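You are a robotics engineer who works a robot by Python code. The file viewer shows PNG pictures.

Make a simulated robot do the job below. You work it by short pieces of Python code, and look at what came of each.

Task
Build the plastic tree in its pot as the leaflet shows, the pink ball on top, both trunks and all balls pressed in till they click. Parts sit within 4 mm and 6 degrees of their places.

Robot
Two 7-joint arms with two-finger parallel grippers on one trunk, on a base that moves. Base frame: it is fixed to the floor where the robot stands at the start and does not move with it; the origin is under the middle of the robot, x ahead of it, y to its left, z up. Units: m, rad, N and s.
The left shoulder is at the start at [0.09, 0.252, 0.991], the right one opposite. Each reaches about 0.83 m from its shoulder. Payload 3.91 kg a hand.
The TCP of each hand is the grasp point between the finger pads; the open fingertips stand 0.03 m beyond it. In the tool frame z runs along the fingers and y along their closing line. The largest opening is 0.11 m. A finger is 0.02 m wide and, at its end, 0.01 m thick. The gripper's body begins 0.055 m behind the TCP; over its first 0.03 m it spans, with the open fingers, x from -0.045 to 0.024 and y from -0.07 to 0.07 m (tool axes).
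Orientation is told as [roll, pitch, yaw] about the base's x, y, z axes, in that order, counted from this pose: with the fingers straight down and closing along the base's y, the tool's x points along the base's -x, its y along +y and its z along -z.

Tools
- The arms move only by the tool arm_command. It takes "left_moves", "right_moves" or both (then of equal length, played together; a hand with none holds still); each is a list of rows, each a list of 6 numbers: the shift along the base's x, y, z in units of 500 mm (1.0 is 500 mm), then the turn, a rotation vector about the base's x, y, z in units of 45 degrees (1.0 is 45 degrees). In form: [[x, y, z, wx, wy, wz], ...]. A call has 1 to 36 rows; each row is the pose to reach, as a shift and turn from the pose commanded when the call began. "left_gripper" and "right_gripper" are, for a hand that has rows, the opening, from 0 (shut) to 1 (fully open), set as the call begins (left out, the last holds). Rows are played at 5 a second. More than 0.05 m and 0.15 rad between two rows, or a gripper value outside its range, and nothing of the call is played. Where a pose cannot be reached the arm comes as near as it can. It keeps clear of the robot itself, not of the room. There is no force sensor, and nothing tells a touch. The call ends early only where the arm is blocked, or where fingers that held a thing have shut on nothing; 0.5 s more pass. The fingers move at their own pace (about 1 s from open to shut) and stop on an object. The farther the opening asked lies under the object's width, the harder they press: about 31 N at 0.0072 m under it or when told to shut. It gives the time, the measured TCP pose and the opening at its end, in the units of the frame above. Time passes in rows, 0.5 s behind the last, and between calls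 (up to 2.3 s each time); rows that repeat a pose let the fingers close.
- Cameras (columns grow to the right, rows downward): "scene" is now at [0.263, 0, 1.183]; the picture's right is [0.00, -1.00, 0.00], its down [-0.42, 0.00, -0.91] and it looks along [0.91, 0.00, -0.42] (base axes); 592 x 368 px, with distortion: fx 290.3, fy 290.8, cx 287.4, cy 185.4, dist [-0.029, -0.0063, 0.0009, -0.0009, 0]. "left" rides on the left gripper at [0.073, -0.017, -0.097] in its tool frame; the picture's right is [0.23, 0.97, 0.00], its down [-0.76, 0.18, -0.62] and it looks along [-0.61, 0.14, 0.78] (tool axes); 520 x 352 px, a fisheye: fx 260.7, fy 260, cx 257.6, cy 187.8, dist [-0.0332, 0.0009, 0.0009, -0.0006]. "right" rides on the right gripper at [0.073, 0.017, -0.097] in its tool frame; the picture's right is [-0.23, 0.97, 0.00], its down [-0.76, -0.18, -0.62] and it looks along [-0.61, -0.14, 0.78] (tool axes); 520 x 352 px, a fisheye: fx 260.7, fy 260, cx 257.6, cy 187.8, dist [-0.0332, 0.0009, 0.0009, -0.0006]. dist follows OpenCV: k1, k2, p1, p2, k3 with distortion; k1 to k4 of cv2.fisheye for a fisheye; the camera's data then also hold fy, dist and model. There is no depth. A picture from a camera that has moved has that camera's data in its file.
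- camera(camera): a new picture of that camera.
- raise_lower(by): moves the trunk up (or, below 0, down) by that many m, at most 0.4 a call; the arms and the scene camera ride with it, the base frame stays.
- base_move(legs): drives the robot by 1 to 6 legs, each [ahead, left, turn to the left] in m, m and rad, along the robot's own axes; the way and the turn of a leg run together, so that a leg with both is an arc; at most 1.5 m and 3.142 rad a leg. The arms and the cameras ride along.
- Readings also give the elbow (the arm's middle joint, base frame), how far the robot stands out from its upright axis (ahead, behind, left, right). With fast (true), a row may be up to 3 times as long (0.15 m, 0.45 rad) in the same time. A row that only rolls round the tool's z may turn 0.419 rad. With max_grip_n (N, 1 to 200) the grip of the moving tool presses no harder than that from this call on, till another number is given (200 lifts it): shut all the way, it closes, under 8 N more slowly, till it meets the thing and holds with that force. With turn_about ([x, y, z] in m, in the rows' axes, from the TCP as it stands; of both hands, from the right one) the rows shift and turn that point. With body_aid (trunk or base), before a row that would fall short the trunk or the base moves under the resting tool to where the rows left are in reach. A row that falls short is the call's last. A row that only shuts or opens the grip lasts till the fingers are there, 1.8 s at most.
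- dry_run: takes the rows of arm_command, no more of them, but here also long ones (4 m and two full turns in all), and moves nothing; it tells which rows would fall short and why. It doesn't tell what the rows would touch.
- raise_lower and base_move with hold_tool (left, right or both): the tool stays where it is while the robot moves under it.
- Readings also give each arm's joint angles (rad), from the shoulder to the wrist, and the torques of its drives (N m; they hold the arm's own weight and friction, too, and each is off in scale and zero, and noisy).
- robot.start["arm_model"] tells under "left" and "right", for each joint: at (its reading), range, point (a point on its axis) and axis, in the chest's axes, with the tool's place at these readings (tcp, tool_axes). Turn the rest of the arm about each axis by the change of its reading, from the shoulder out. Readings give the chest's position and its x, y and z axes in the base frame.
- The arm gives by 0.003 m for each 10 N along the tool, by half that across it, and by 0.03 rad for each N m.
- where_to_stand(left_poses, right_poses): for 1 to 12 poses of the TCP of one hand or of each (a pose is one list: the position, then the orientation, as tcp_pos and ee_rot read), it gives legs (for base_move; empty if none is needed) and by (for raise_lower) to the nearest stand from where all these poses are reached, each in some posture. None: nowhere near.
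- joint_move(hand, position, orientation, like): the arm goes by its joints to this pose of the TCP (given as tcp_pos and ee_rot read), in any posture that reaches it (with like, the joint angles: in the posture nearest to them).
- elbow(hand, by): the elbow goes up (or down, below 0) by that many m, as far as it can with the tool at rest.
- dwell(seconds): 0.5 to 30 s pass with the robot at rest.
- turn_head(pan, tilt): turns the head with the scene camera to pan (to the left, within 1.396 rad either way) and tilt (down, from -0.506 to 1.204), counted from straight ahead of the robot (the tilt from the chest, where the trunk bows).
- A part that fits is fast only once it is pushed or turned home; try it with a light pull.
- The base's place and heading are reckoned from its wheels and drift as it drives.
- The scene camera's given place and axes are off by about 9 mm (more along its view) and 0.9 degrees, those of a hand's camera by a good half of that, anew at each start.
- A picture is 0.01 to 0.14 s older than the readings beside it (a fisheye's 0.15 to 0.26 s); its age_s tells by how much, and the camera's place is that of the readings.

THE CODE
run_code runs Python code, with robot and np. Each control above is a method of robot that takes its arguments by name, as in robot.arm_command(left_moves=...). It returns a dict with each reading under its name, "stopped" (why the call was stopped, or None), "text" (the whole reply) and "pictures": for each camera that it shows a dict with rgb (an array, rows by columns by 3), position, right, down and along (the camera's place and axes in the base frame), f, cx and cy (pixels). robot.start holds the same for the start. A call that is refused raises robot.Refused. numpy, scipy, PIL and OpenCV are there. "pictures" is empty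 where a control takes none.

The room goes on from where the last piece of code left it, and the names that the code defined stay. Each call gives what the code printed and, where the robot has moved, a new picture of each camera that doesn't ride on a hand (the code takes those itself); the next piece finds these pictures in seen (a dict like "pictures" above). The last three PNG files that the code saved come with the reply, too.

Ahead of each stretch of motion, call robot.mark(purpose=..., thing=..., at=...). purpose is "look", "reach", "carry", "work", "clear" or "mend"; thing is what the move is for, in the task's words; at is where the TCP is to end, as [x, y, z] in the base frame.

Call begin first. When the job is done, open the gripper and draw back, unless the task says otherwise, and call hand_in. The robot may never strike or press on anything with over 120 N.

Request:
begin()

```text
The code runs in /workdir/runs/start0.
time: 0.0
left_tcp_pos: [0.5467, 0.2478, 1.0486]
left_ee_rot: [0.0, -0.001, 0.002]
left_width: 0.1099
left_joint angles: [2.592, 0.674, -1.4, 1.443, 1.845, -2.011, 0.859]
left_joint torques: [17.77, -2.76, 7.55, -1.6, 0.06, -0.09, -0.13]
left_elbow: [0.3468, 0.4358, 1.0996]
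right_tcp_pos: [0.3405, -0.1326, 1.0495]
right_ee_rot: [-0.001, -0.001, 0.0]
right_width: 0.1099
right_joint angles: [2.499, 0.541, -1.014, 2.093, -0.944, 2.011, -1.372]
right_joint torques: [12.62, -0.34, 5.8, -4.71, -0.02, -0.15, -0.15]
right_elbow: [0.3703, -0.4025, 1.0926]
trunk travel left (down, up): [-0.25, 0.264]
robot x, y, heading: [-0.0004, -0.002, 0.002]
stands out: [0.599, 0.321, 0.51, 0.476]
chest position: [0.0737, 0.0002, 1.0028]
chest axes: [[0.8068, 0.0, -0.5909], [0.0, 1.0, 0.0], [0.5909, 0.0, 0.8068]]
head pan, tilt: [0.0, 0.431]
at 0 s; pictures: scene
```

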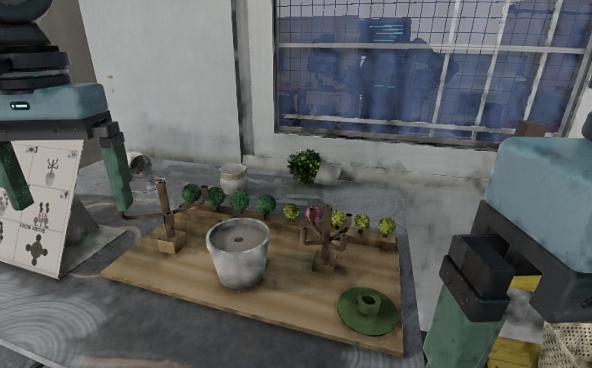

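```python
from PIL import Image
import cv2, json
print(robot.start.keys())
print(robot.start['arm_model'])
def save(p,name,s=2,box=None):
    im=Image.fromarray(p['rgb'])
    if box: im=im.crop(box)
    im=im.resize((int(im.width*s),int(im.height*s)),Image.LANCZOS); im.save(name)
P0={}
for c in ['scene','left','right']:
    r=robot.camera(camera=c); P0[c]=r['pictures'][c]
    print({k:v for k,v in P0[c].items() if k!='rgb'})
    save(P0[c],c+'.png',2.5)
```

```text
dict_keys(['stopped', 'text', 'time', 'left_tcp_pos', 'left_ee_rot', 'left_width', 'left_joint angles', 'left_joint torques', 'left_elbow', 'right_tcp_pos', 'right_ee_rot', 'right_width', 'right_joint angles', 'right_joint torques', 'right_elbow', 'trunk travel left (down, up)', 'robot x, y, heading', 'stands out', 'chest position', 'chest axes', 'head pan, tilt', 'pictures', 'arm_model'])
{'left': {'at': [2.59164, 0.67387, -1.39975, 1.44356, 1.84499, -2.0101, 0.8594], 'range': [[-1.15192, 2.96706], [-0.40143, 2.56563], [-2.56563, 2.56563], [0.03491, 2.51327], [-2.86234, 2.86234], [-2.00713, 2.00713], [-3.00197, 3.00197]], 'point': [[0.02, 0.182, 0.0], [0.02, 0.252, 0.0], [0.0608, 0.3143, 0.0665], [0.1612, 0.4366, 0.2401], [0.1949, 0.3908, 0.3257], [0.2423, 0.2478, 0.4704], [0.2748, 0.2478, 0.426]], 'axis': [[0.0, -1.0, 0.0], [-0.8526, 0.0, 0.5226], [-0.4083, -0.624, -0.6662], [0.8957, -0.133, -0.4244], [-0.2266, 0.6846, -0.6928], [-0.6108, -0.6539, -0.4464], [-0.5902, 0.0003, 0.8072]], 'slides': [False, False, False, False, False, False, False], 'tcp': [0.3544, 0.2477, 0.3171], 'tool_axes': [[-0.8072, -0.0014, -0.5902], [-0.0009, 1.0, -0.0011], [0.5902, -0.0003, -0.8072]]}, 'right': {'at': [2.49844, 0.54105, -1.01351, 2.09195, -0.94387, 2.00992, -1.37235], 'range': [[-1.15192, 2.96706], [-0.40143, 2.56563],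 [-2.56563, 2.56563], [0.03491, 2.51327], [-2.86234, 2.86234], [-2.00713, 2.00713], [-3.00197, 3.00197]], 'point': [[0.02, -0.182, 0.0], [0.02, -0.252, 0.0], [0.0713, -0.3034, 0.0685], [0.1862, -0.4016, 0.2483], [0.1583, -0.3169, 0.2994], [0.0757, -0.1315, 0.3489], [0.1082, -0.1315, 0.3045]], 'axis': [[0.0, -1.0, 0.0], [0.8002, 0.0, -0.5997], [0.514, -0.515, 0.686], [-0.8425, -0.4534, 0.291], [-0.3957, 0.8873, 0.2369], [-0.7903, -0.1976, -0.5799], [0.5916, -0.0001, -0.8062]], 'slides': [False, False, False, False, False, False, False], 'tcp': [0.1881, -0.1315, 0.1957], 'tool_axes': [[-0.8062, -0.0004, -0.5916], [-0.0003, 1.0, -0.0003], [0.5916, -0.0001, -0.8062]]}}
{'position': array([0.263, 0.   , 1.183]), 'right': array([ 0., -1.,  0.]), 'down': array([-0.4171,  0.    , -0.9088]), 'along': array([ 0.9088,  0.    , -0.4171]), 'f': 290.3, 'cx': 287.4, 'cy': 185.4, 'fy': 290.8, 'dist': array([-0.029 , -0.0063,  0.0009, -0.0009,  0.    ]), 'model': 'radial', 'age_s': 0.064}
{'position': array([0.4729, 0.2321, 1.1471]), 'right': array([-2.299e-01,  9.732e-01,  6.000e-04]), 'down': array([0.762 , 0.1797, 0.6221]), 'along': array([ 0.6054,  0.1435, -0.7829]), 'f': 260.7, 'cx': 257.6, 'cy': 187.8, 'fy': 260.0, 'dist': array([-0.0332,  0.0009,  0.0009, -0.0006]), 'model': 'fisheye', 'age_s': 0.217}
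{'position': array([ 0.2685, -0.1139,  1.1482]), 'right': array([2.267e-01, 9.739e-01, 8.000e-04]), 'down': array([ 0.7608, -0.1776,  0.6242]), 'along': array([ 0.6081, -0.1409, -0.7813]), 'f': 260.7, 'cx': 257.6, 'cy': 187.8, 'fy': 260.0, 'dist': array([-0.0332,  0.0009,  0.0009, -0.0006]), 'model': 'fisheye', 'age_s': 0.238}
at 0 s; pictures: scene.png, left.png, right.png
```

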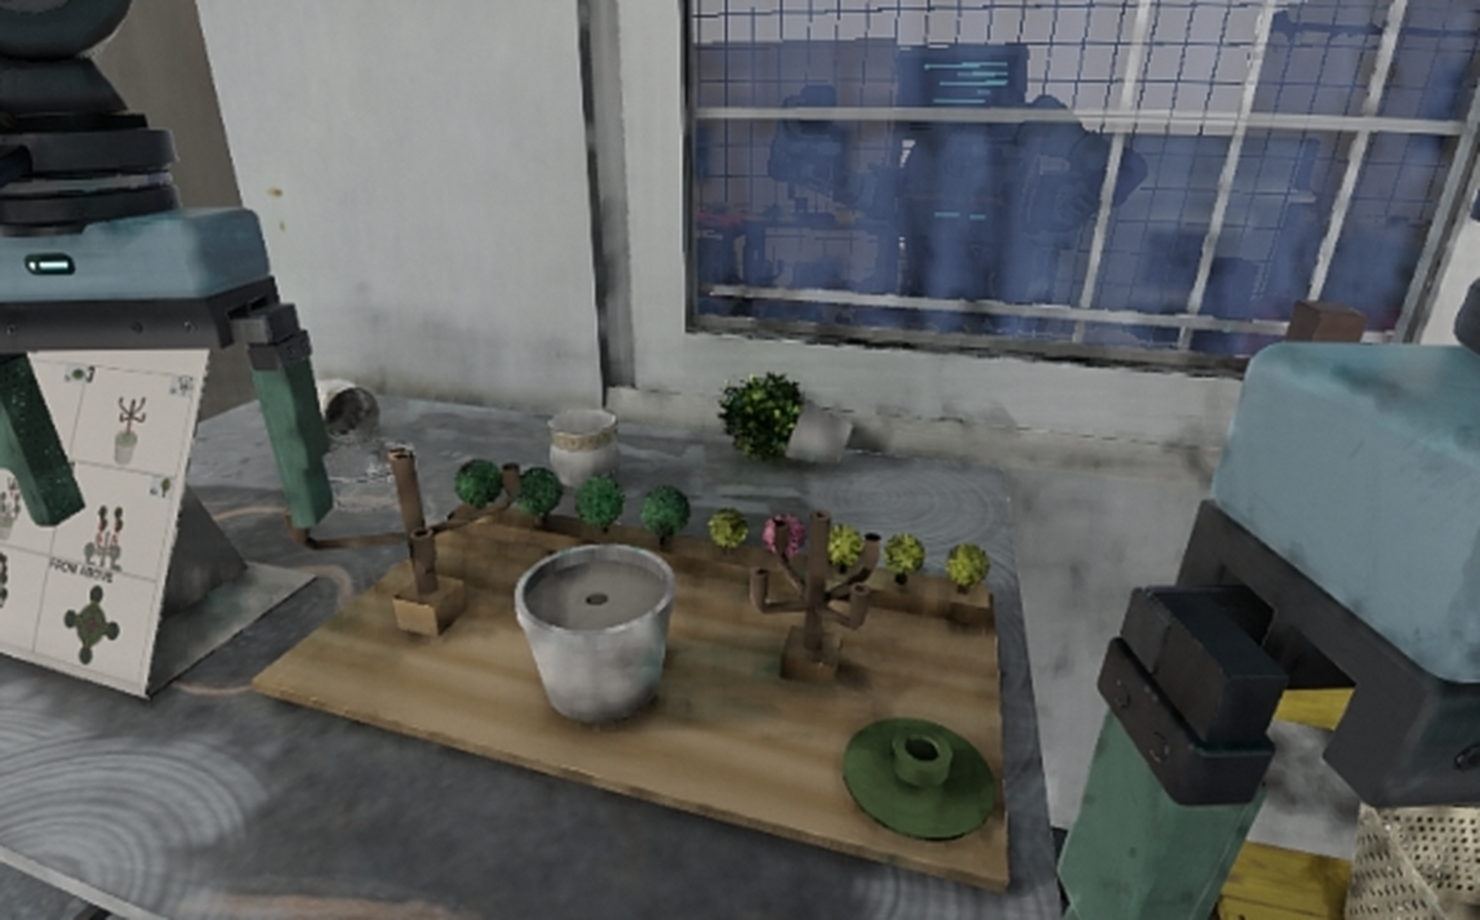

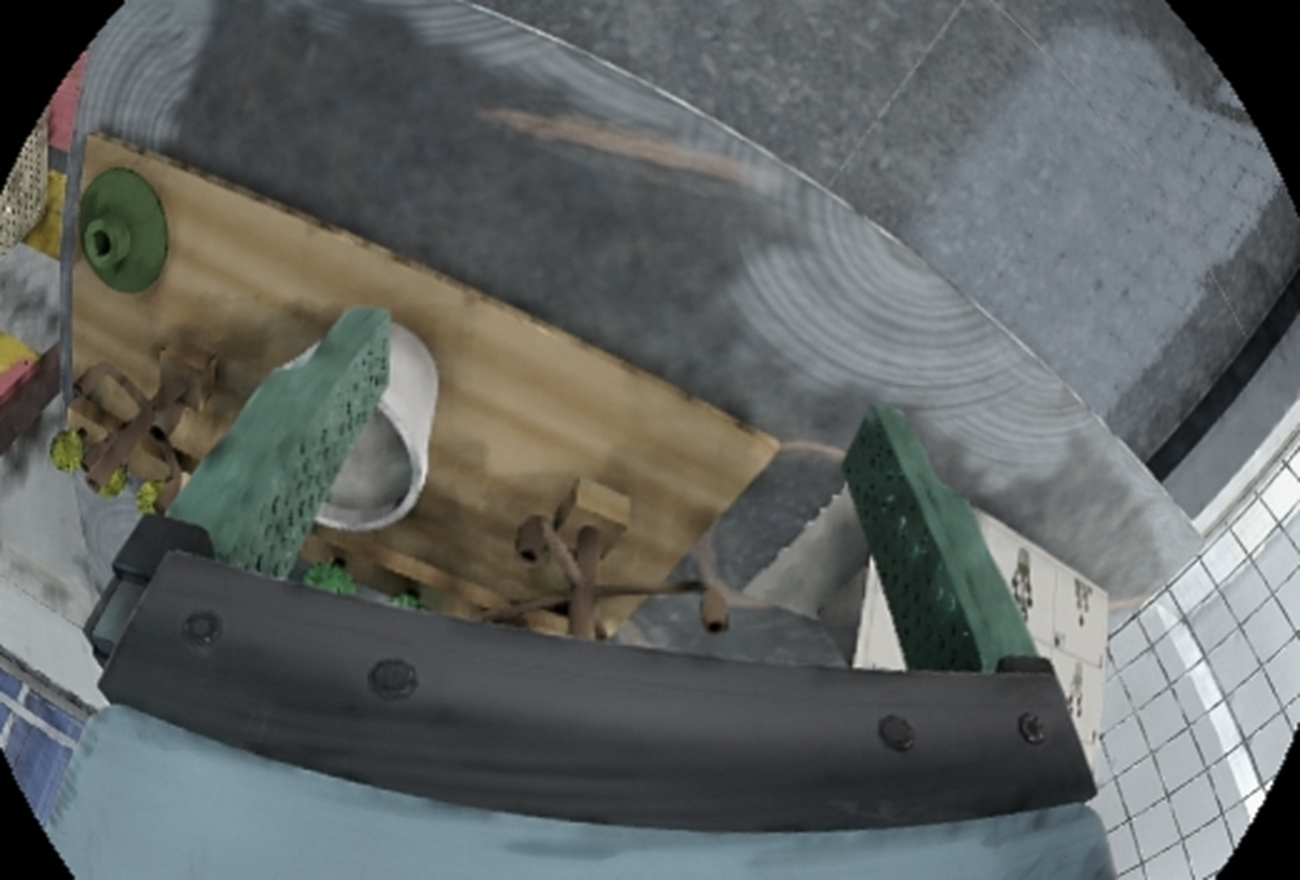

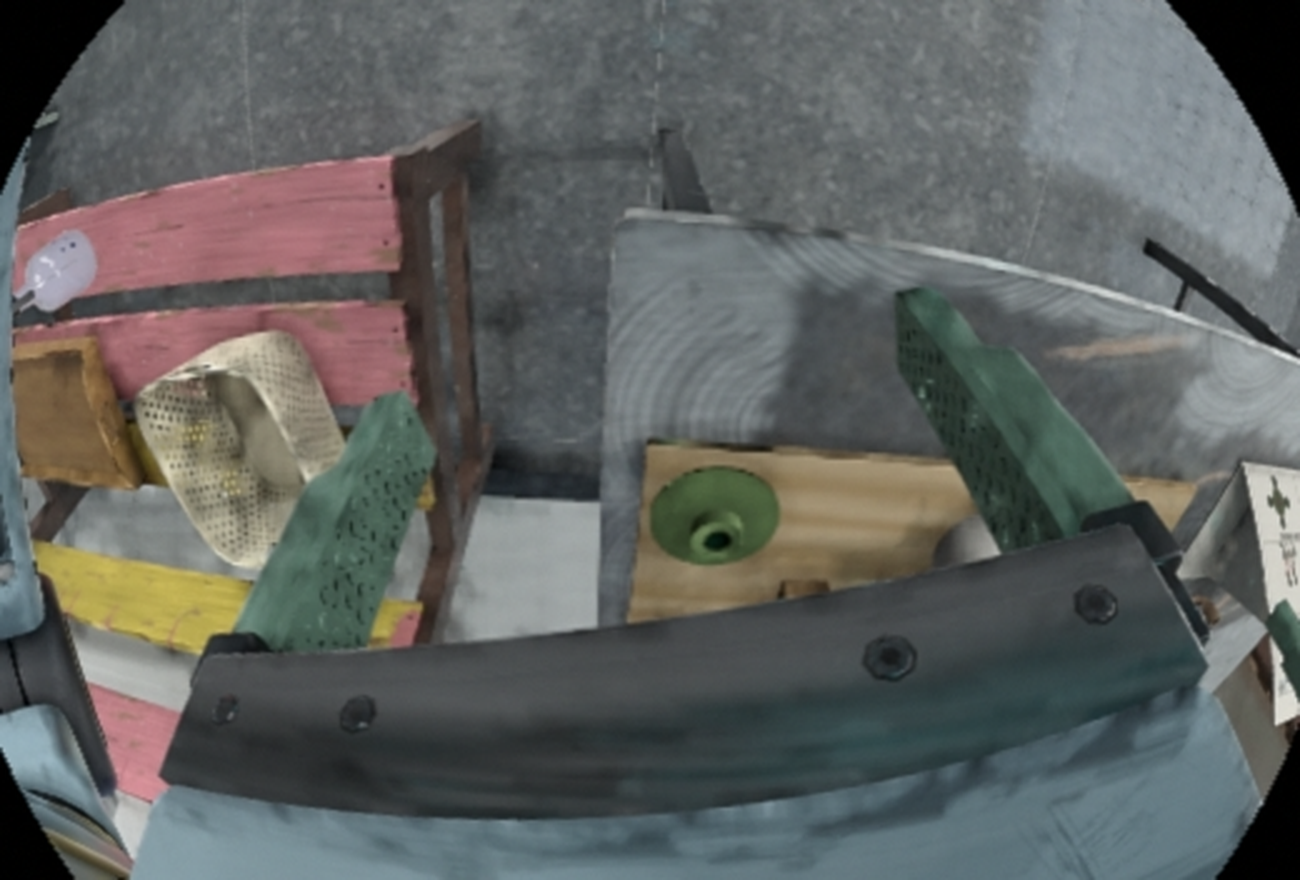

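```python
from scipy.spatial.transform import Rotation as Rot
def Kof(p): return np.array([[p['f'],0,p['cx']],[0,p['fy'],p['cy']],[0,0,1.]])
def Rof(p): return np.array([p['right'],p['down'],p['along']])
def ray(p,uv):
    uv=np.array(uv,float).reshape(-1,1,2)
    if p['model']=='fisheye': n=cv2.fisheye.undistortPoints(uv,Kof(p),np.array(p['dist'],float))
    else: n=cv2.undistortPoints(uv,Kof(p),np.array(p['dist'],float))
    n=n.reshape(-1,2); d=np.c_[n,np.ones(len(n))]@Rof(p)
    d/=np.linalg.norm(d,axis=1)[:,None]
    return d[0] if len(d)==1 else d
def proj(p,X):
    X=np.array(X,float).reshape(-1,3); c=(X-p['position'])@Rof(p).T
    if p['model']=='fisheye':
        r=np.hypot(c[:,0],c[:,1]); th=np.arctan2(r,c[:,2]); k=p['dist']
        td=th*(1+k[0]*th**2+k[1]*th**4+k[2]*th**6+k[3]*th**8)
        u=np.c_[p['f']*td*c[:,0]/np.maximum(r,1e-9)+p['cx'],p['fy']*td*c[:,1]/np.maximum(r,1e-9)+p['cy']]
    else:
        u=cv2.projectPoints(c,np.zeros(3),np.zeros(3),Kof(p),np.array(p['dist'],float))[0].reshape(-1,2)
    return u[0] if len(u)==1 else u
def tri(*obs):
    A=np.zeros((3,3));b=np.zeros(3)
    for p,uv in obs:
        d=ray(p,uv);M=np.eye(3)-np.outer(d,d);A+=M;b+=M@p['position']
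    X=np.linalg.solve(A,b)
    return X,[np.round(proj(p,X)-uv,1) for p,uv in obs]
def onz(p,uv,z):
    d=ray(p,uv); return p['position']+d*(z-p['position'][2])/d[2]
np.set_printoptions(precision=4,suppress=True)
f=lambda u,v:((u+.5)/2.5-.5,(v+.5)/2.5-.5)
print('disc hole',tri((P0['scene'],f(921,747)),(P0['left'],f(100,242)),(P0['right'],f(717,540))))
print('board FR',tri((P0['scene'],f(1008,882)),(P0['left'],f(90,134)),(P0['right'],f(648,443))))
print('board FL',tri((P0['scene'],f(254,682)),(P0['left'],f(779,445))))
robot.mark(purpose='look',thing='leaflet',at=list(robot.start['left_tcp_pos']))
r=robot.turn_head(pan=0.75,tilt=0.45); print(r['text'])
p=robot.camera(camera='scene')['pictures']['scene']; S1=p; save(p,'scene.png',2.5)
```

```text
disc hole (array([ 0.6315, -0.1396,  0.7929]), [array([0.1, 3.5]), array([-0.3,  0.5]), array([0.4, 2.3])])
board FR (array([ 0.5524, -0.1773,  0.7609]), [array([-0.4,  4.3]), array([-0.2, -0. ]), array([-0. ,  3.1])])
board FL (array([0.7211, 0.3869, 0.7732]), [array([-2.3,  1.5]), array([-2.2,  1.5])])
time: 2.1
left_tcp_pos: [0.5467, 0.2478, 1.0486]
left_ee_rot: [0.0, 0.0, 0.002]
left_width: 0.1099
left_joint angles: [2.592, 0.674, -1.4, 1.443, 1.845, -2.011, 0.859]
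left_joint torques: [17.84, -2.18, 8.67, -1.35, 0.03, -0.09, -0.02]
left_elbow: [0.3468, 0.4358, 1.0996]
right_tcp_pos: [0.3405, -0.1326, 1.0495]
right_ee_rot: [-0.001, -0.001, 0.0]
right_width: 0.1099
right_joint angles: [2.499, 0.541, -1.014, 2.093, -0.944, 2.011, -1.372]
right_joint torques: [12.49, -0.48, 5.68, -4.61, -0.04, -0.16, -0.17]
right_elbow: [0.3703, -0.4025, 1.0926]
trunk travel left (down, up): [-0.25, 0.264]
robot x, y, heading: [-0.0004, -0.002, 0.002]
stands out: [0.599, 0.321, 0.51, 0.476]
chest position: [0.0737, 0.0002, 1.0028]
chest axes: [[0.8068, 0.0, -0.5909], [0.0, 1.0, 0.0], [0.5909, 0.0, 0.8068]]
head pan, tilt: [0.75, 0.452]
at 2 s; pictures: scene, scene.png
```

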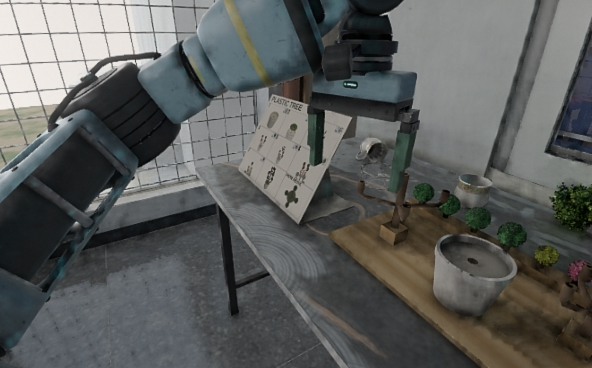

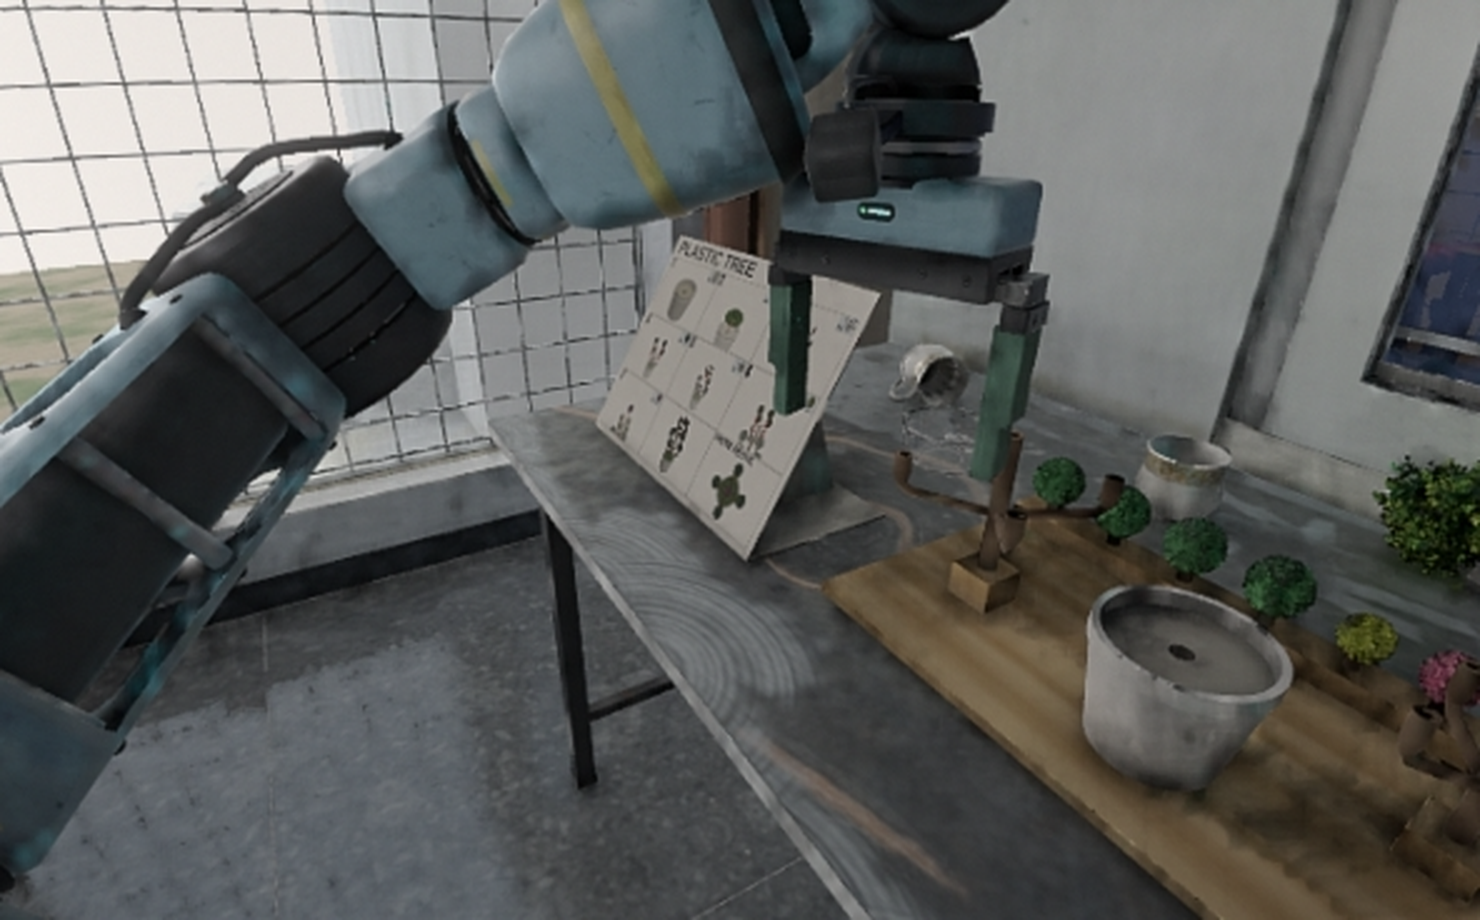

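```python
print({k:v for k,v in S1.items() if k!='rgb'})
zt=0.76
BR=onz(S1,f(749,557),zt);BL=onz(S1,f(597,424),zt);print(BR,BL,np.linalg.norm(BR-BL), onz(P0['scene'],f(147,697),zt))
print(tri((P0['scene'],f(147,697)),(P0['right'],f(1241,464))))
e=(BR-BL)/np.linalg.norm(BR-BL)
def onplane(p,uv,X0,n):
    d=ray(p,uv); return p['position']+d*((X0-p['position'])@n)/(d@n)
TR=onplane(S1,f(880,293),BR,e);TL=onplane(S1,f(681,237),BL,e);print(TR,TL,np.linalg.norm(TR-BR))
def rect(p,TL,TR,BL,W=900,H=900):
    a,b=np.meshgrid(np.linspace(-.03,1.03,W),np.linspace(-.03,1.03,H))
    X=TL+a.reshape(-1,1)*(TR-TL)+b.reshape(-1,1)*(BL-TL)
    u=proj(p,X).reshape(H,W,2).astype(np.float32)
    return cv2.remap(p['rgb'],u[...,0],u[...,1],cv2.INTER_CUBIC)
Image.fromarray(rect(S1,BL+TR-BR,TR,BL)).save('leaf.png')
save(P0['scene'],'a.png',6,(100,160,290,300));save(P0['scene'],'b.png',6,(260,180,420,350))
for n,uv in dict(pot=(598,690),blk1=(430,620),blk2=(810,668),disc=(918,778),tabc=(0,845),tab2=(180,915)).items(): print(n,onz(P0['scene'],f(*uv),0.77))
print(onz(S1,f(490,420),zt),onz(S1,f(860,915),zt),onz(P0['right'],f(625,213),zt))
```

```text
{'position': array([0.2347, 0.0705, 1.1808]), 'right': array([ 0.6826, -0.7308,  0.    ]), 'down': array([-0.3187, -0.2976, -0.8999]), 'along': array([ 0.6577,  0.6143, -0.4361]), 'f': 290.3, 'cx': 287.4, 'cy': 185.4, 'fy': 290.8, 'dist': array([-0.029 , -0.0063,  0.0009, -0.0009,  0.    ]), 'model': 'radial', 'age_s': 0.063}
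[0.7274 0.4878 0.76  ] [0.8452 0.892  0.76  ] 0.4210098736228406 [0.7203 0.4777 0.76  ]
(array([0.7147, 0.4734, 0.7629]), [array([-0.4,  0.8]), array([0. , 0.6])])
[0.871  0.4459 1.0203] [0.9887 0.8502 1.0202] 0.30024886796802597
pot [0.7226 0.0988 0.77  ]
blk1 [0.8152 0.2699 0.77  ]
blk2 [ 0.7493 -0.0771  0.77  ]
disc [ 0.6329 -0.1405  0.77  ]
tabc [0.5692 0.4692 0.77  ]
tab2 [0.5284 0.3172 0.77  ]
[0.7438 1.0244 0.76  ] [0.4836 0.1897 0.76  ] [ 0.373  -0.1502  0.76  ]
at 2 s; pictures: leaf.png, a.png, b.png
```

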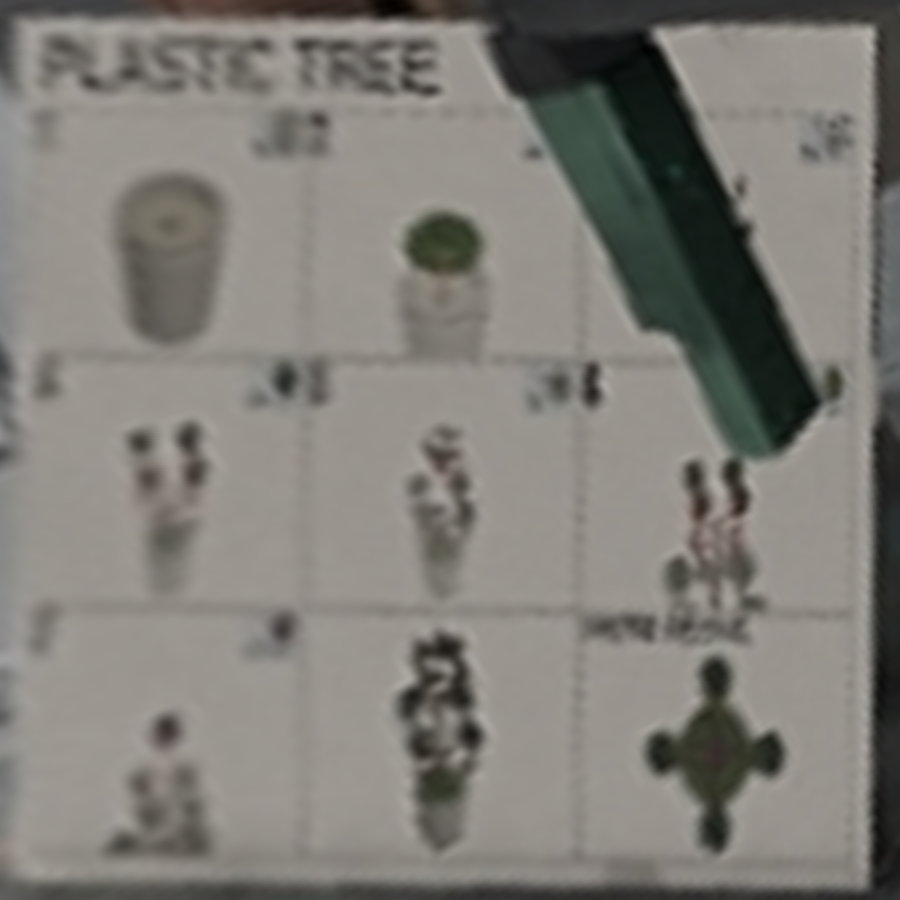

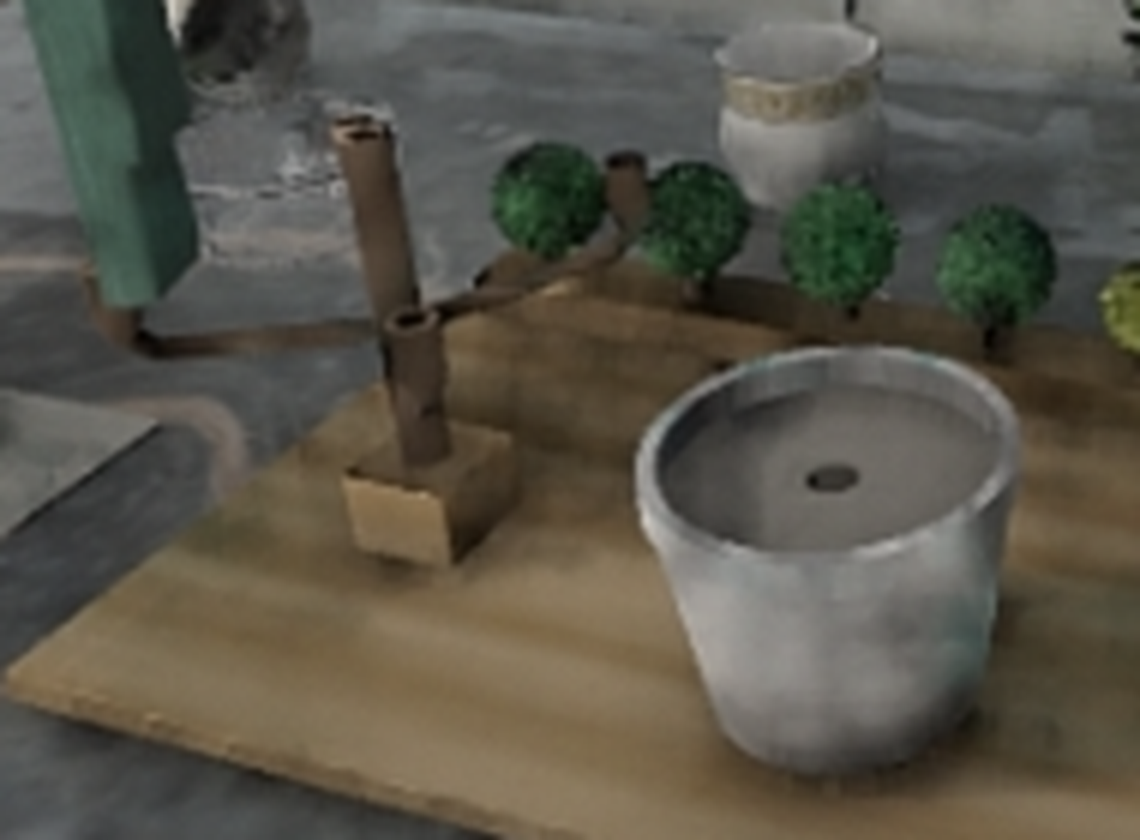

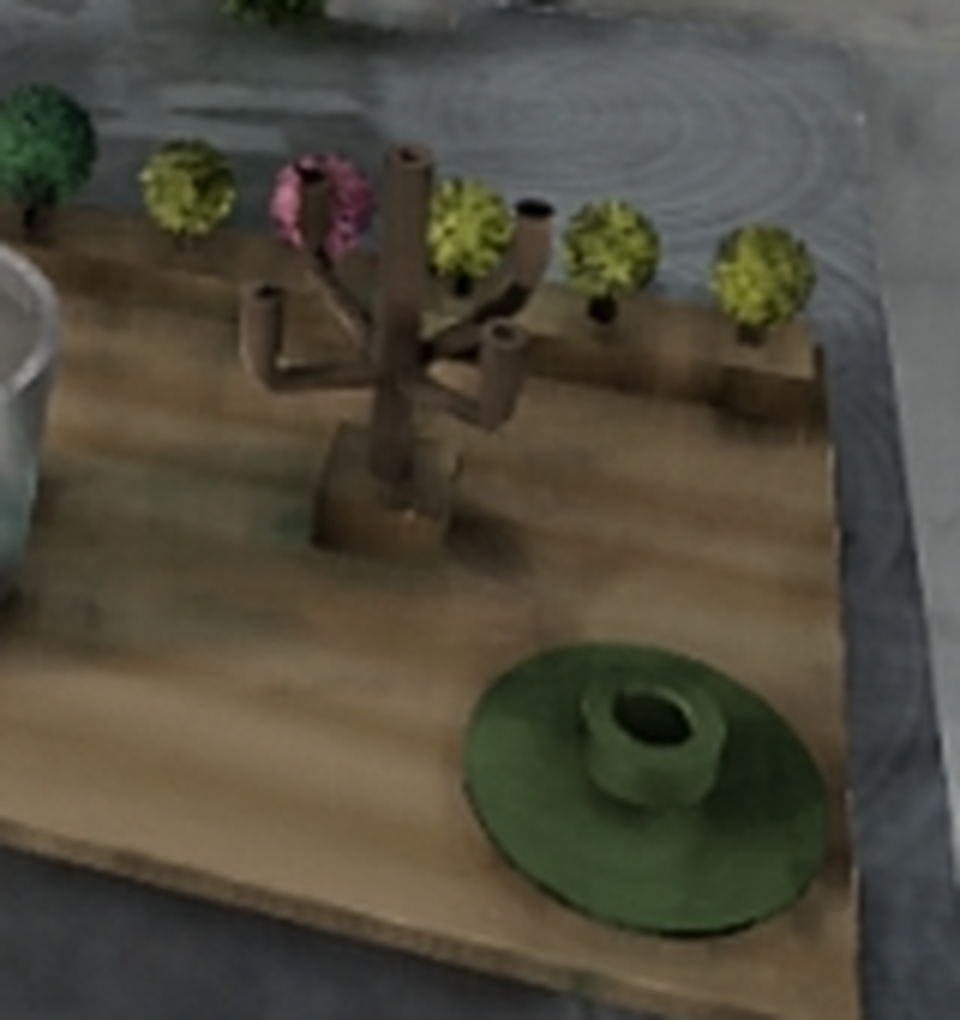

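```python
hd=-0.29
U=np.array([np.cos(hd),np.sin(hd),0]);V=np.array([-np.sin(hd),np.cos(hd),0]);Z=np.array([0,0,1.])
uvz=lambda X:np.array([X@U,X@V,X[2]])
X,res=tri((P0['scene'],f(967,565)),(P0['left'],f(67,450)));print(X,uvz(X),res)
bs=[(479,483),(538,491),(600,500),(665,511),(728,528),(784,535),(844,546),(904,554),(967,565)]
B0=[onz(P0['scene'],f(*b),0.825) for b in bs]
for b in B0: print(b,uvz(b))
print('tips',tri((S1,f(904,455)),(P0['left'],f(716,626))),tri((P0['scene'],f(421,533)),(P0['left'],f(527,553))))
pot=np.array([0.7226,0.0988,0])
def pose(X,yaw,z=None): return [float(X[0]),float(X[1]),float(X[2] if z is None else z),0,0,float(yaw)]
for yl,yr in [(0,0),(-1.57,1.57),(-.8,.8)]:
    L=[pose(B0[0],hd+yl),pose(B0[3],hd+yl),pose(pot,hd+yl,1.05),pose(pot+.09*U,hd+yl,1.05)]
    R=[pose(B0[4],hd+yr),pose(B0[8],hd+yr),pose(pot,hd+yr,1.2),pose(pot,hd+yr,0.88)]
    print(robot.where_to_stand(left_poses=L,right_poses=R)['text'])
for du in [0,.05,.1,.15,.2,.3]:
    print(du,robot.where_to_stand(left_poses=[pose(B0[0]+du*U,hd)],right_poses=[pose(B0[8]+du*U,hd)])['text'])
```

```text
[ 0.8304 -0.2284  0.8167] [0.861  0.0186 0.8167] [array([-0.4,  1.4]), array([-0.7,  1.2])]
[0.9928 0.2697 0.825 ] [0.8743 0.5423 0.825 ]
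[0.973  0.1987 0.825 ] [0.8755 0.4686 0.825 ]
[0.9516 0.1274 0.825 ] [0.8755 0.3942 0.825 ]
[0.927  0.0563 0.825 ] [0.8722 0.319  0.825 ]
[ 0.8915 -0.0087  0.825 ] [0.8568 0.2466 0.825 ]
[ 0.8778 -0.0632  0.825 ] [0.8592 0.1904 0.825 ]
[ 0.857  -0.1187  0.825 ] [0.8552 0.1314 0.825 ]
[ 0.8425 -0.1726  0.825 ] [0.8567 0.0755 0.825 ]
[ 0.8234 -0.2259  0.825 ] [0.8536 0.0189 0.825 ]
tips (array([0.7559, 0.3406, 0.9155]), [array([-0.5,  0.1]), array([-0.6,  0.3])]) (array([0.733 , 0.226 , 0.9071]), [array([-1.2,  1.8]), array([-1.7,  2.2])])
legs: [[0.45, 0.225, 0.0], [0.0, 0.0, -0.262]]
by: 0.2
legs: [[0.45, 0.225, 0.0], [0.0, 0.0, -0.262]]
by: 0.2
legs: [[0.45, 0.225, 0.0], [0.0, 0.0, -0.262]]
by: 0.2
0 legs: [[0.375, 0.225, 0.0], [0.0, 0.0, -0.262]]
by: 0.0
0.05 legs: [[0.45, 0.3, 0.0], [0.0, 0.0, -0.262]]
by: 0.0
0.1 legs: [[0.45, 0.225, 0.0], [0.0, 0.0, -0.262]]
by: 0.1
0.15 legs: [[0.45, 0.225, 0.0], [0.0, 0.0, -0.262]]
by: 0.1
0.2 legs: None
by: None
0.3 legs: None
by: None
at 2 s; pictures: scene
```

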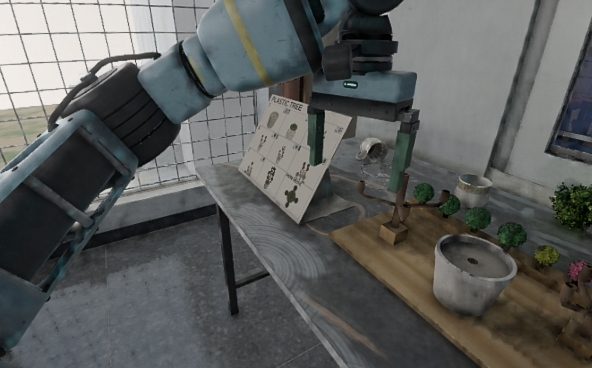

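```python
from scipy.optimize import least_squares
AM=robot.start['arm_model']
R0=np.diag([-1.,1,-1])
def Rtool(rpy): return Rot.from_euler('xyz',rpy).as_matrix()@R0
def rpy_of(R): return Rot.from_matrix(R@R0.T).as_euler('xyz')
def rod(a,t):
    K=np.array([[0,-a[2],a[1]],[a[2],0,-a[0]],[-a[1],a[0],0]]);return np.eye(3)+np.sin(t)*K+(1-np.cos(t))*K@K
AMn={h:{k:np.array(v,float) for k,v in AM[h].items()} for h in AM}
for h in AMn: AMn[h]['axis']/=np.linalg.norm(AMn[h]['axis'],axis=1)[:,None]
def fk(h,q,cp,cR,full=False):
    m=AMn[h];R=cR.copy();t=np.array(cp,float);pts=[];axs=[]
    for i in range(7):
        pts.append(R@m['point'][i]+t);axs.append(R@m['axis'][i])
        Ri=rod(m['axis'][i],q[i]-m['at'][i]);t=t+R@(m['point'][i]-Ri@m['point'][i]);R=R@Ri
    out=(R@m['tcp']+t,R@m['tool_axes'].T)
    return out+(np.array(pts),np.array(axs)) if full else out
cR0=np.array(robot.start['chest axes']).T;cp0=np.array(robot.start['chest position'])
for h in AM:
    o=fk(h,robot.start[h+'_joint angles'],cp0,cR0,True);print(o[0],rpy_of(o[1]));print(o[2])
def ik(h,X,R,cp,cR,q0,it=60):
    m=AMn[h];lo,hi=m['range'].T;q=np.clip(np.array(q0,float),lo+.02,hi-.02);mid=(lo+hi)/2;w=(hi-lo)/2
    for k in range(it):
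        x,r,pts,axs=fk(h,q,cp,cR,True)
        e=np.r_[X-x,0.3*Rot.from_matrix(R@r.T).as_rotvec()]
        J=np.r_[np.cross(axs,x-pts).T,0.3*axs.T]
        Ji=J.T@np.linalg.inv(J@J.T+1e-4*np.eye(6))
        g=-((q-mid)/w)**7*0.3*(k<it-8)
        dq=Ji@e+(np.eye(7)-Ji@J)@g
        q=np.clip(q+dq/max(1,np.abs(dq).max()/.3),lo,hi)
    return q,np.linalg.norm(e),np.minimum(q-lo,hi-q).min()
Rz=lambda a:rod([0,0,1],a)
Q0={h:np.array(robot.start[h+'_joint angles']) for h in AM}
W=lambda u,v,z:u*U+v*V+z*Z
for ub,vb,dz in [(0.2,.3,.1),(0.2,.3,.2),(0.28,.3,.1),(0.28,.3,.2),(0.34,.3,.2)]:
    cp=W(ub+cp0[0],vb,cp0[2]+dz);cR=Rz(hd)@cR0
    print('stand',ub,vb,dz)
    for h,sg,pts in [('left',-1,[(.87,.54,.825),(.87,.32,.825),(.70,.49,.93),(.664,.3,1.0),(.76,.3,1.05),(.57,.3,1.05),(.66,.2,1.05)]),('right',1,[(.86,.247,.82),(.86,.02,.82),(.647,.047,.8),(.664,.3,.88),(.664,.3,1.13),(.664,.3,1.21)])]:
        for P in pts:
            o=[]
            for y in [0,.8,1.57]:
                q,e,mg=ik(h,W(*P),Rtool([0,0,hd+sg*y]),cp,cR,Q0[h]);o.append('%.3f/%.2f'%(e,mg))
            print('  ',h,P,o)
Image.fromarray(rect(P0['scene'],BL+TR-BR,TR,BL,1260,900)).save('leaf.png')
```

```text
[0.547  0.2482 1.0493] [0.0002 0.0013 0.0017]
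[[0.0898 0.1822 0.991 ]
 [0.0898 0.2522 0.991 ]
 [0.162  0.3145 1.0205]
 [0.3456 0.4368 1.1013]
 [0.4234 0.3911 1.1505]
 [0.5472 0.2482 1.2393]
 [0.5472 0.2482 1.1842]]
[ 0.341  -0.1315  1.0494] [-0.0021 -0.002   0.0007]
[[ 0.0898 -0.1818  0.991 ]
 [ 0.0898 -0.2518  0.991 ]
 [ 0.1717 -0.3032  1.016 ]
 [ 0.3706 -0.4014  1.0933]
 [ 0.3782 -0.3166  1.1509]
 [ 0.3406 -0.1312  1.2394]
 [ 0.3406 -0.1313  1.1844]]
stand 0.2 0.3 0.1
   left (0.87, 0.54, 0.825) ['0.000/0.55', '0.000/0.55', '0.000/0.55']
   left (0.87, 0.32, 0.825) ['0.000/0.31', '0.000/0.31', '0.000/0.31']
   left (0.7, 0.49, 0.93) ['0.000/0.44', '0.000/0.44', '0.000/0.44']
   left (0.664, 0.3, 1.0) ['0.000/0.41', '0.000/0.41', '0.000/0.41']
   left (0.76, 0.3, 1.05) ['0.000/0.32', '0.000/0.32', '0.000/0.32']
   left (0.57, 0.3, 1.05) ['0.000/0.36', '0.000/0.35', '0.000/0.35']
   left (0.66, 0.2, 1.05) ['0.000/0.34', '0.000/0.34', '0.000/0.34']
   right (0.86, 0.247, 0.82) ['0.000/0.47', '0.049/0.00', '0.279/0.00']
   right (0.86, 0.02, 0.82) ['0.000/0.39', '0.122/0.00', '0.352/0.00']
   right (0.647, 0.047, 0.8) ['0.000/0.41', '0.000/0.21', '0.160/0.00']
   right (0.664, 0.3, 0.88) ['0.000/0.56', '0.000/0.55', '0.056/0.00']
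   right (0.664, 0.3, 1.13) ['0.000/0.24', '0.000/0.20', '0.067/0.00']
   right (0.664, 0.3, 1.21) ['0.000/0.11', '0.000/0.07', '0.102/0.00']
stand 0.2 0.3 0.2
   left (0.87, 0.54, 0.825) ['0.000/0.67', '0.000/0.67', '0.000/0.67']
   left (0.87, 0.32, 0.825) ['0.008/0.18', '0.008/0.17', '0.008/0.04']
   left (0.7, 0.49, 0.93) ['0.000/0.55', '0.000/0.55', '0.000/0.55']
   left (0.664, 0.3, 1.0) ['0.000/0.52', '0.000/0.52', '0.000/0.52']
   left (0.76, 0.3, 1.05) ['0.000/0.44', '0.000/0.44', '0.000/0.44']
   left (0.57, 0.3, 1.05) ['0.000/0.45', '0.000/0.45', '0.000/0.45']
   left (0.66, 0.2, 1.05) ['0.000/0.35', '0.000/0.35', '0.000/0.35']
   right (0.86, 0.247, 0.82) ['0.000/0.36', '0.085/0.00', '0.314/0.00']
   right (0.86, 0.02, 0.82) ['0.000/0.32', '0.143/0.00', '0.373/0.00']
   right (0.647, 0.047, 0.8) ['0.000/0.56', '0.000/0.22', '0.119/0.00']
   right (0.664, 0.3, 0.88) ['0.000/0.63', '0.000/0.58', '0.054/0.00']
   right (0.664, 0.3, 1.13) ['0.000/0.39', '0.000/0.35', '0.058/0.00']
   right (0.664, 0.3, 1.21) ['0.000/0.27', '0.000/0.23', '0.063/0.00']
stand 0.28 0.3 0.1
   left (0.87, 0.54, 0.825) ['0.000/0.56', '0.000/0.56', '0.000/0.56']
   left (0.87, 0.32, 0.825) ['0.000/0.56', '0.000/0.55', '0.000/0.55']
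   left (0.7, 0.49, 0.93) ['0.000/0.29', '0.000/0.29', '0.000/0.29']
   left (0.664, 0.3, 1.0) ['0.000/0.43', '0.000/0.42', '0.000/0.42']
   left (0.76, 0.3, 1.05) ['0.000/0.34', '0.000/0.34', '0.000/0.34']
   left (0.57, 0.3, 1.05) ['0.000/0.35', '0.000/0.35', '0.000/0.35']
   left (0.66, 0.2, 1.05) ['0.000/0.35', '0.000/0.35', '0.000/0.35']
   right (0.86, 0.247, 0.82) ['0.000/0.59', '0.000/0.17', '0.180/0.00']
   right (0.86, 0.02, 0.82) ['0.000/0.59', '0.050/0.00', '0.280/0.00']
   right (0.647, 0.047, 0.8) ['0.000/0.13', '0.000/0.13', '0.095/0.00']
   right (0.664, 0.3, 0.88) ['0.000/0.48', '0.000/0.48', '0.000/0.08']
   right (0.664, 0.3, 1.13) ['0.000/0.25', '0.000/0.23', '0.000/0.01']
   right (0.664, 0.3, 1.21) ['0.000/0.12', '0.000/0.09', '0.016/0.00']
stand 0.28 0.3 0.2
   left (0.87, 0.54, 0.825) ['0.000/0.67', '0.000/0.67', '0.000/0.67']
   left (0.87, 0.32, 0.825) ['0.000/0.51', '0.000/0.51', '0.000/0.51']
   left (0.7, 0.49, 0.93) ['0.000/0.31', '0.000/0.31', '0.000/0.31']
   left (0.664, 0.3, 1.0) ['0.000/0.48', '0.000/0.48', '0.000/0.48']
   left (0.76, 0.3, 1.05) ['0.000/0.47', '0.000/0.47', '0.000/0.47']
   left (0.57, 0.3, 1.05) ['0.000/0.24', '0.000/0.24', '0.000/0.24']
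   left (0.66, 0.2, 1.05) ['0.000/0.35', '0.000/0.35', '0.000/0.35']
   right (0.86, 0.247, 0.82) ['0.000/0.62', '0.000/0.12', '0.193/0.00']
   right (0.86, 0.02, 0.82) ['0.000/0.59', '0.057/0.00', '0.287/0.00']
   right (0.647, 0.047, 0.8) ['0.000/0.30', '0.000/0.31', '0.036/0.00']
   right (0.664, 0.3, 0.88) ['0.000/0.55', '0.000/0.55', '0.000/0.10']
   right (0.664, 0.3, 1.13) ['0.000/0.40', '0.000/0.38', '0.000/0.05']
   right (0.664, 0.3, 1.21) ['0.000/0.28', '0.000/0.26', '0.000/0.02']
stand 0.34 0.3 0.2
   left (0.87, 0.54, 0.825) ['0.000/0.67', '0.000/0.67', '0.000/0.67']
   left (0.87, 0.32, 0.825) ['0.000/0.61', '0.000/0.61', '0.000/0.61']
   left (0.7, 0.49, 0.93) ['0.000/0.10', '0.000/0.10', '0.000/0.10']
   left (0.664, 0.3, 1.0) ['0.000/0.31', '0.000/0.31', '0.000/0.31']
   left (0.76, 0.3, 1.05) ['0.000/0.48', '0.000/0.48', '0.000/0.48']
   left (0.57, 0.3, 1.05) ['0.000/0.13', '0.000/0.13', '0.000/0.13']
   left (0.66, 0.2, 1.05) ['0.000/0.32', '0.000/0.32', '0.000/0.32']
   right (0.86, 0.247, 0.82) ['0.000/0.69', '0.000/0.34', '0.124/0.00']
   right (0.86, 0.02, 0.82) ['0.000/0.74', '0.007/0.00', '0.232/0.00']
   right (0.647, 0.047, 0.8) ['0.000/0.14', '0.000/0.14', '0.006/0.00']
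   right (0.664, 0.3, 0.88) ['0.000/0.39', '0.000/0.39', '0.000/0.31']
   right (0.664, 0.3, 1.13) ['0.000/0.40', '0.000/0.40', '0.000/0.25']
   right (0.664, 0.3, 1.21) ['0.000/0.29', '0.000/0.28', '0.000/0.18']
at 2 s; pictures: leaf.png
```

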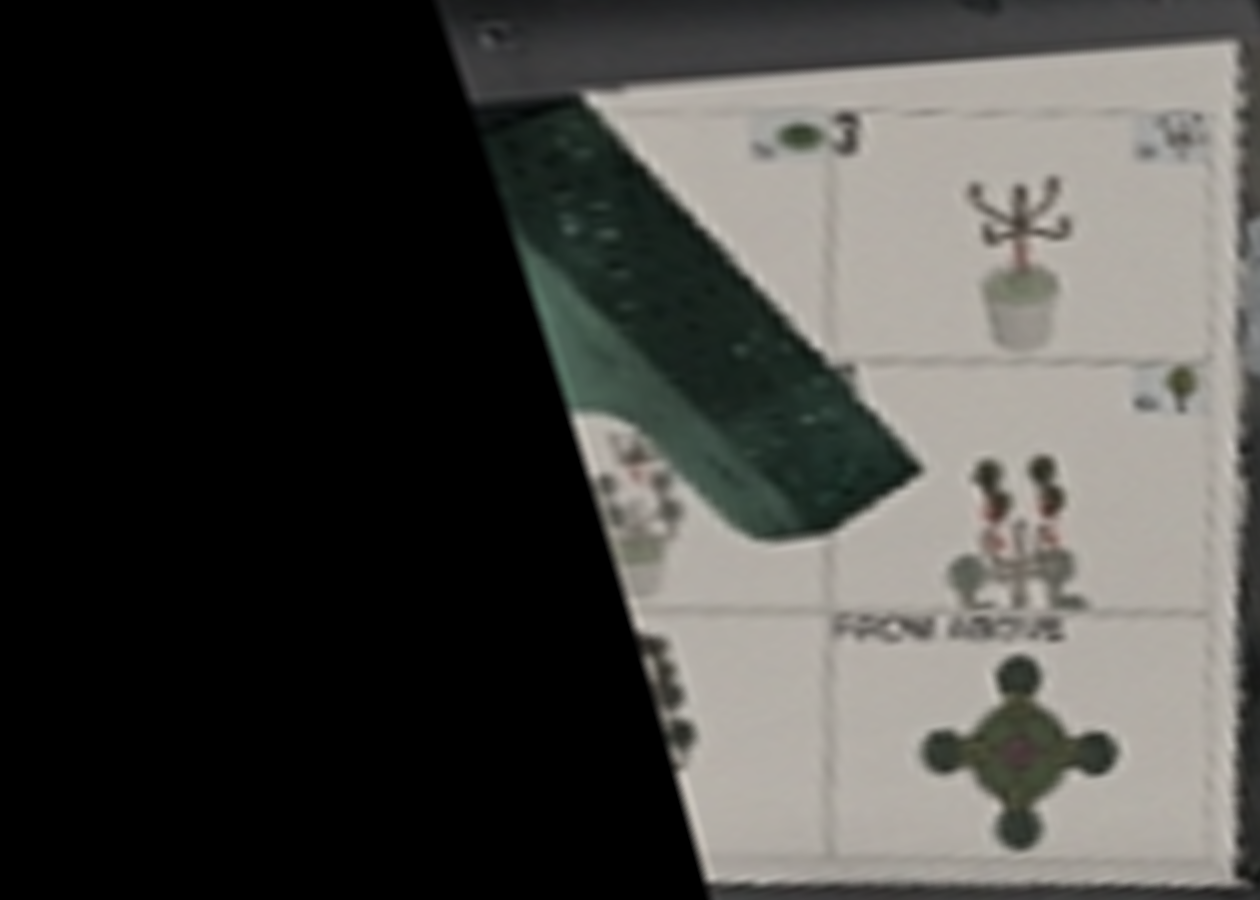

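```python
robot.mark(purpose='reach',thing='the pot and the tree parts on the table',at=[0.547,0.248,1.2])
r=robot.raise_lower(by=0.15); print(r['text'])
S2=robot.camera(camera='scene')['pictures']['scene'];print({k:v for k,v in S2.items() if k!='rgb'})
L2=robot.camera(camera='left')['pictures']['left'];R2=robot.camera(camera='right')['pictures']['right']
save(L2,'left.png',2);save(R2,'right.png',2)
```

```text
time: 4.4
left_tcp_pos: [0.5468, 0.2487, 1.198]
left_ee_rot: [-0.004, 0.002, 0.0]
left_width: 0.1099
left_joint angles: [2.429, 0.613, -1.419, 1.307, 1.806, -2.009, 0.771]
left_joint torques: [19.57, -2.92, 7.85, -0.63, -0.08, -0.11, -0.07]
left_elbow: [0.3295, 0.4162, 1.2519]
right_tcp_pos: [0.3416, -0.1304, 1.2]
right_ee_rot: [-0.003, 0.001, 0.0]
right_width: 0.1099
right_joint angles: [2.356, 0.55, -1.075, 2.011, -0.991, 2.012, -1.477]
right_joint torques: [13.56, -0.89, 6.4, -4.53, 0.04, -0.05, -0.1]
right_elbow: [0.343, -0.4041, 1.2407]
trunk travel left (down, up): [-0.4, 0.114]
robot x, y, heading: [-0.0003, -0.002, 0.002]
stands out: [0.6, 0.291, 0.492, 0.477]
chest position: [0.0455, 0.0005, 1.1468]
chest axes: [[0.8927, 0.0, -0.4507], [0.0, 1.0, -0.0001], [0.4507, 0.0001, 0.8927]]
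head pan, tilt: [0.75, 0.452]
{'position': array([0.1899, 0.0707, 1.3364]), 'right': array([ 0.6825, -0.7308,  0.    ]), 'down': array([-0.319 , -0.2979, -0.8997]), 'along': array([ 0.6576,  0.6141, -0.4364]), 'f': 290.3, 'cx': 287.4, 'cy': 185.4, 'fy': 290.8, 'dist': array([-0.029 , -0.0063,  0.0009, -0.0009,  0.    ]), 'model': 'radial', 'age_s': 0.07}
at 4 s; pictures: scene, left.png, right.png
```

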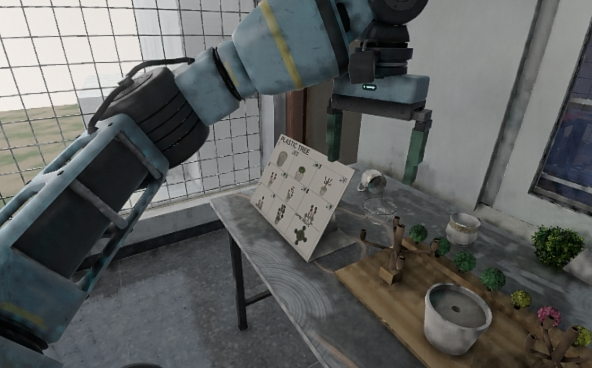

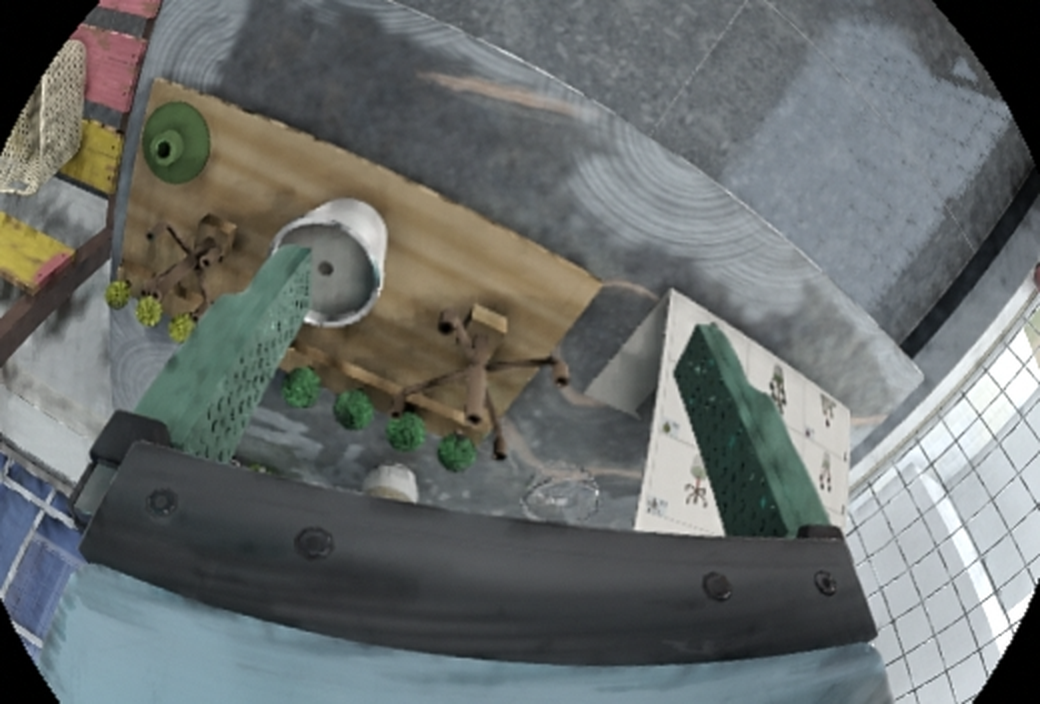

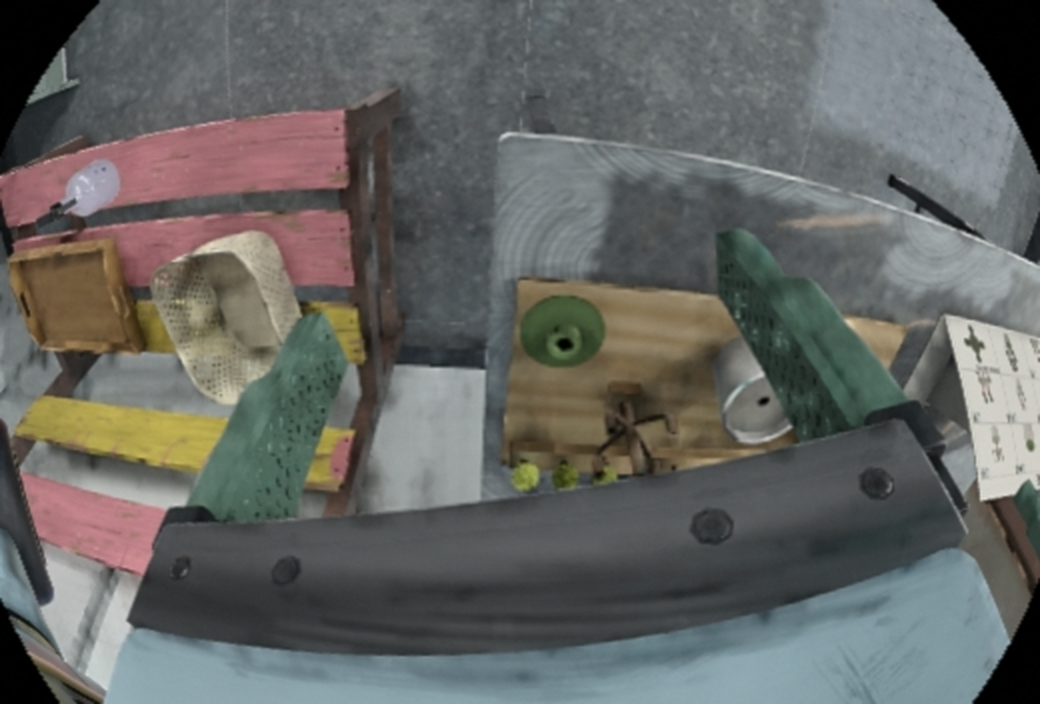

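```python
print(uvz(onz(P0['right'],f(660,130),0)),uvz(onz(P0['right'],f(678,130),0)))
print(uvz(onz(S1,f(584,780),0)))
print(uvz(onz(R2,(252,67),0.76)))
for a in [0.0,0.05,0.1]:
  print(robot.where_to_stand(right_poses=[pose(W(.95+a,-0.1,.83),hd)])['text'])
print(robot.where_to_stand(left_poses=[pose(W(.87,.54,.83),hd),pose(W(.87,.32,.83),hd)],right_poses=[pose(W(.86,.25,.83),hd),pose(W(.86,0.02,.83),hd)])['text'])
```

```text
[0.4564 0.005  0.    ] [0.454  0.0358 0.    ]
[0.485  1.1417 0.    ]
[ 0.4053 -0.0389  0.76  ]
legs: [[0.45, 0.225, 0.0]]
by: 0.0
legs: [[0.45, 0.225, 0.0], [0.0, 0.0, 0.262]]
by: 0.0
legs: [[0.45, 0.225, 0.0], [0.0, 0.0, 0.262]]
by: 0.0
legs: [[0.45, 0.225, 0.0], [0.0, 0.0, -0.262]]
by: -0.1
at 4 s; pictures: scene
```

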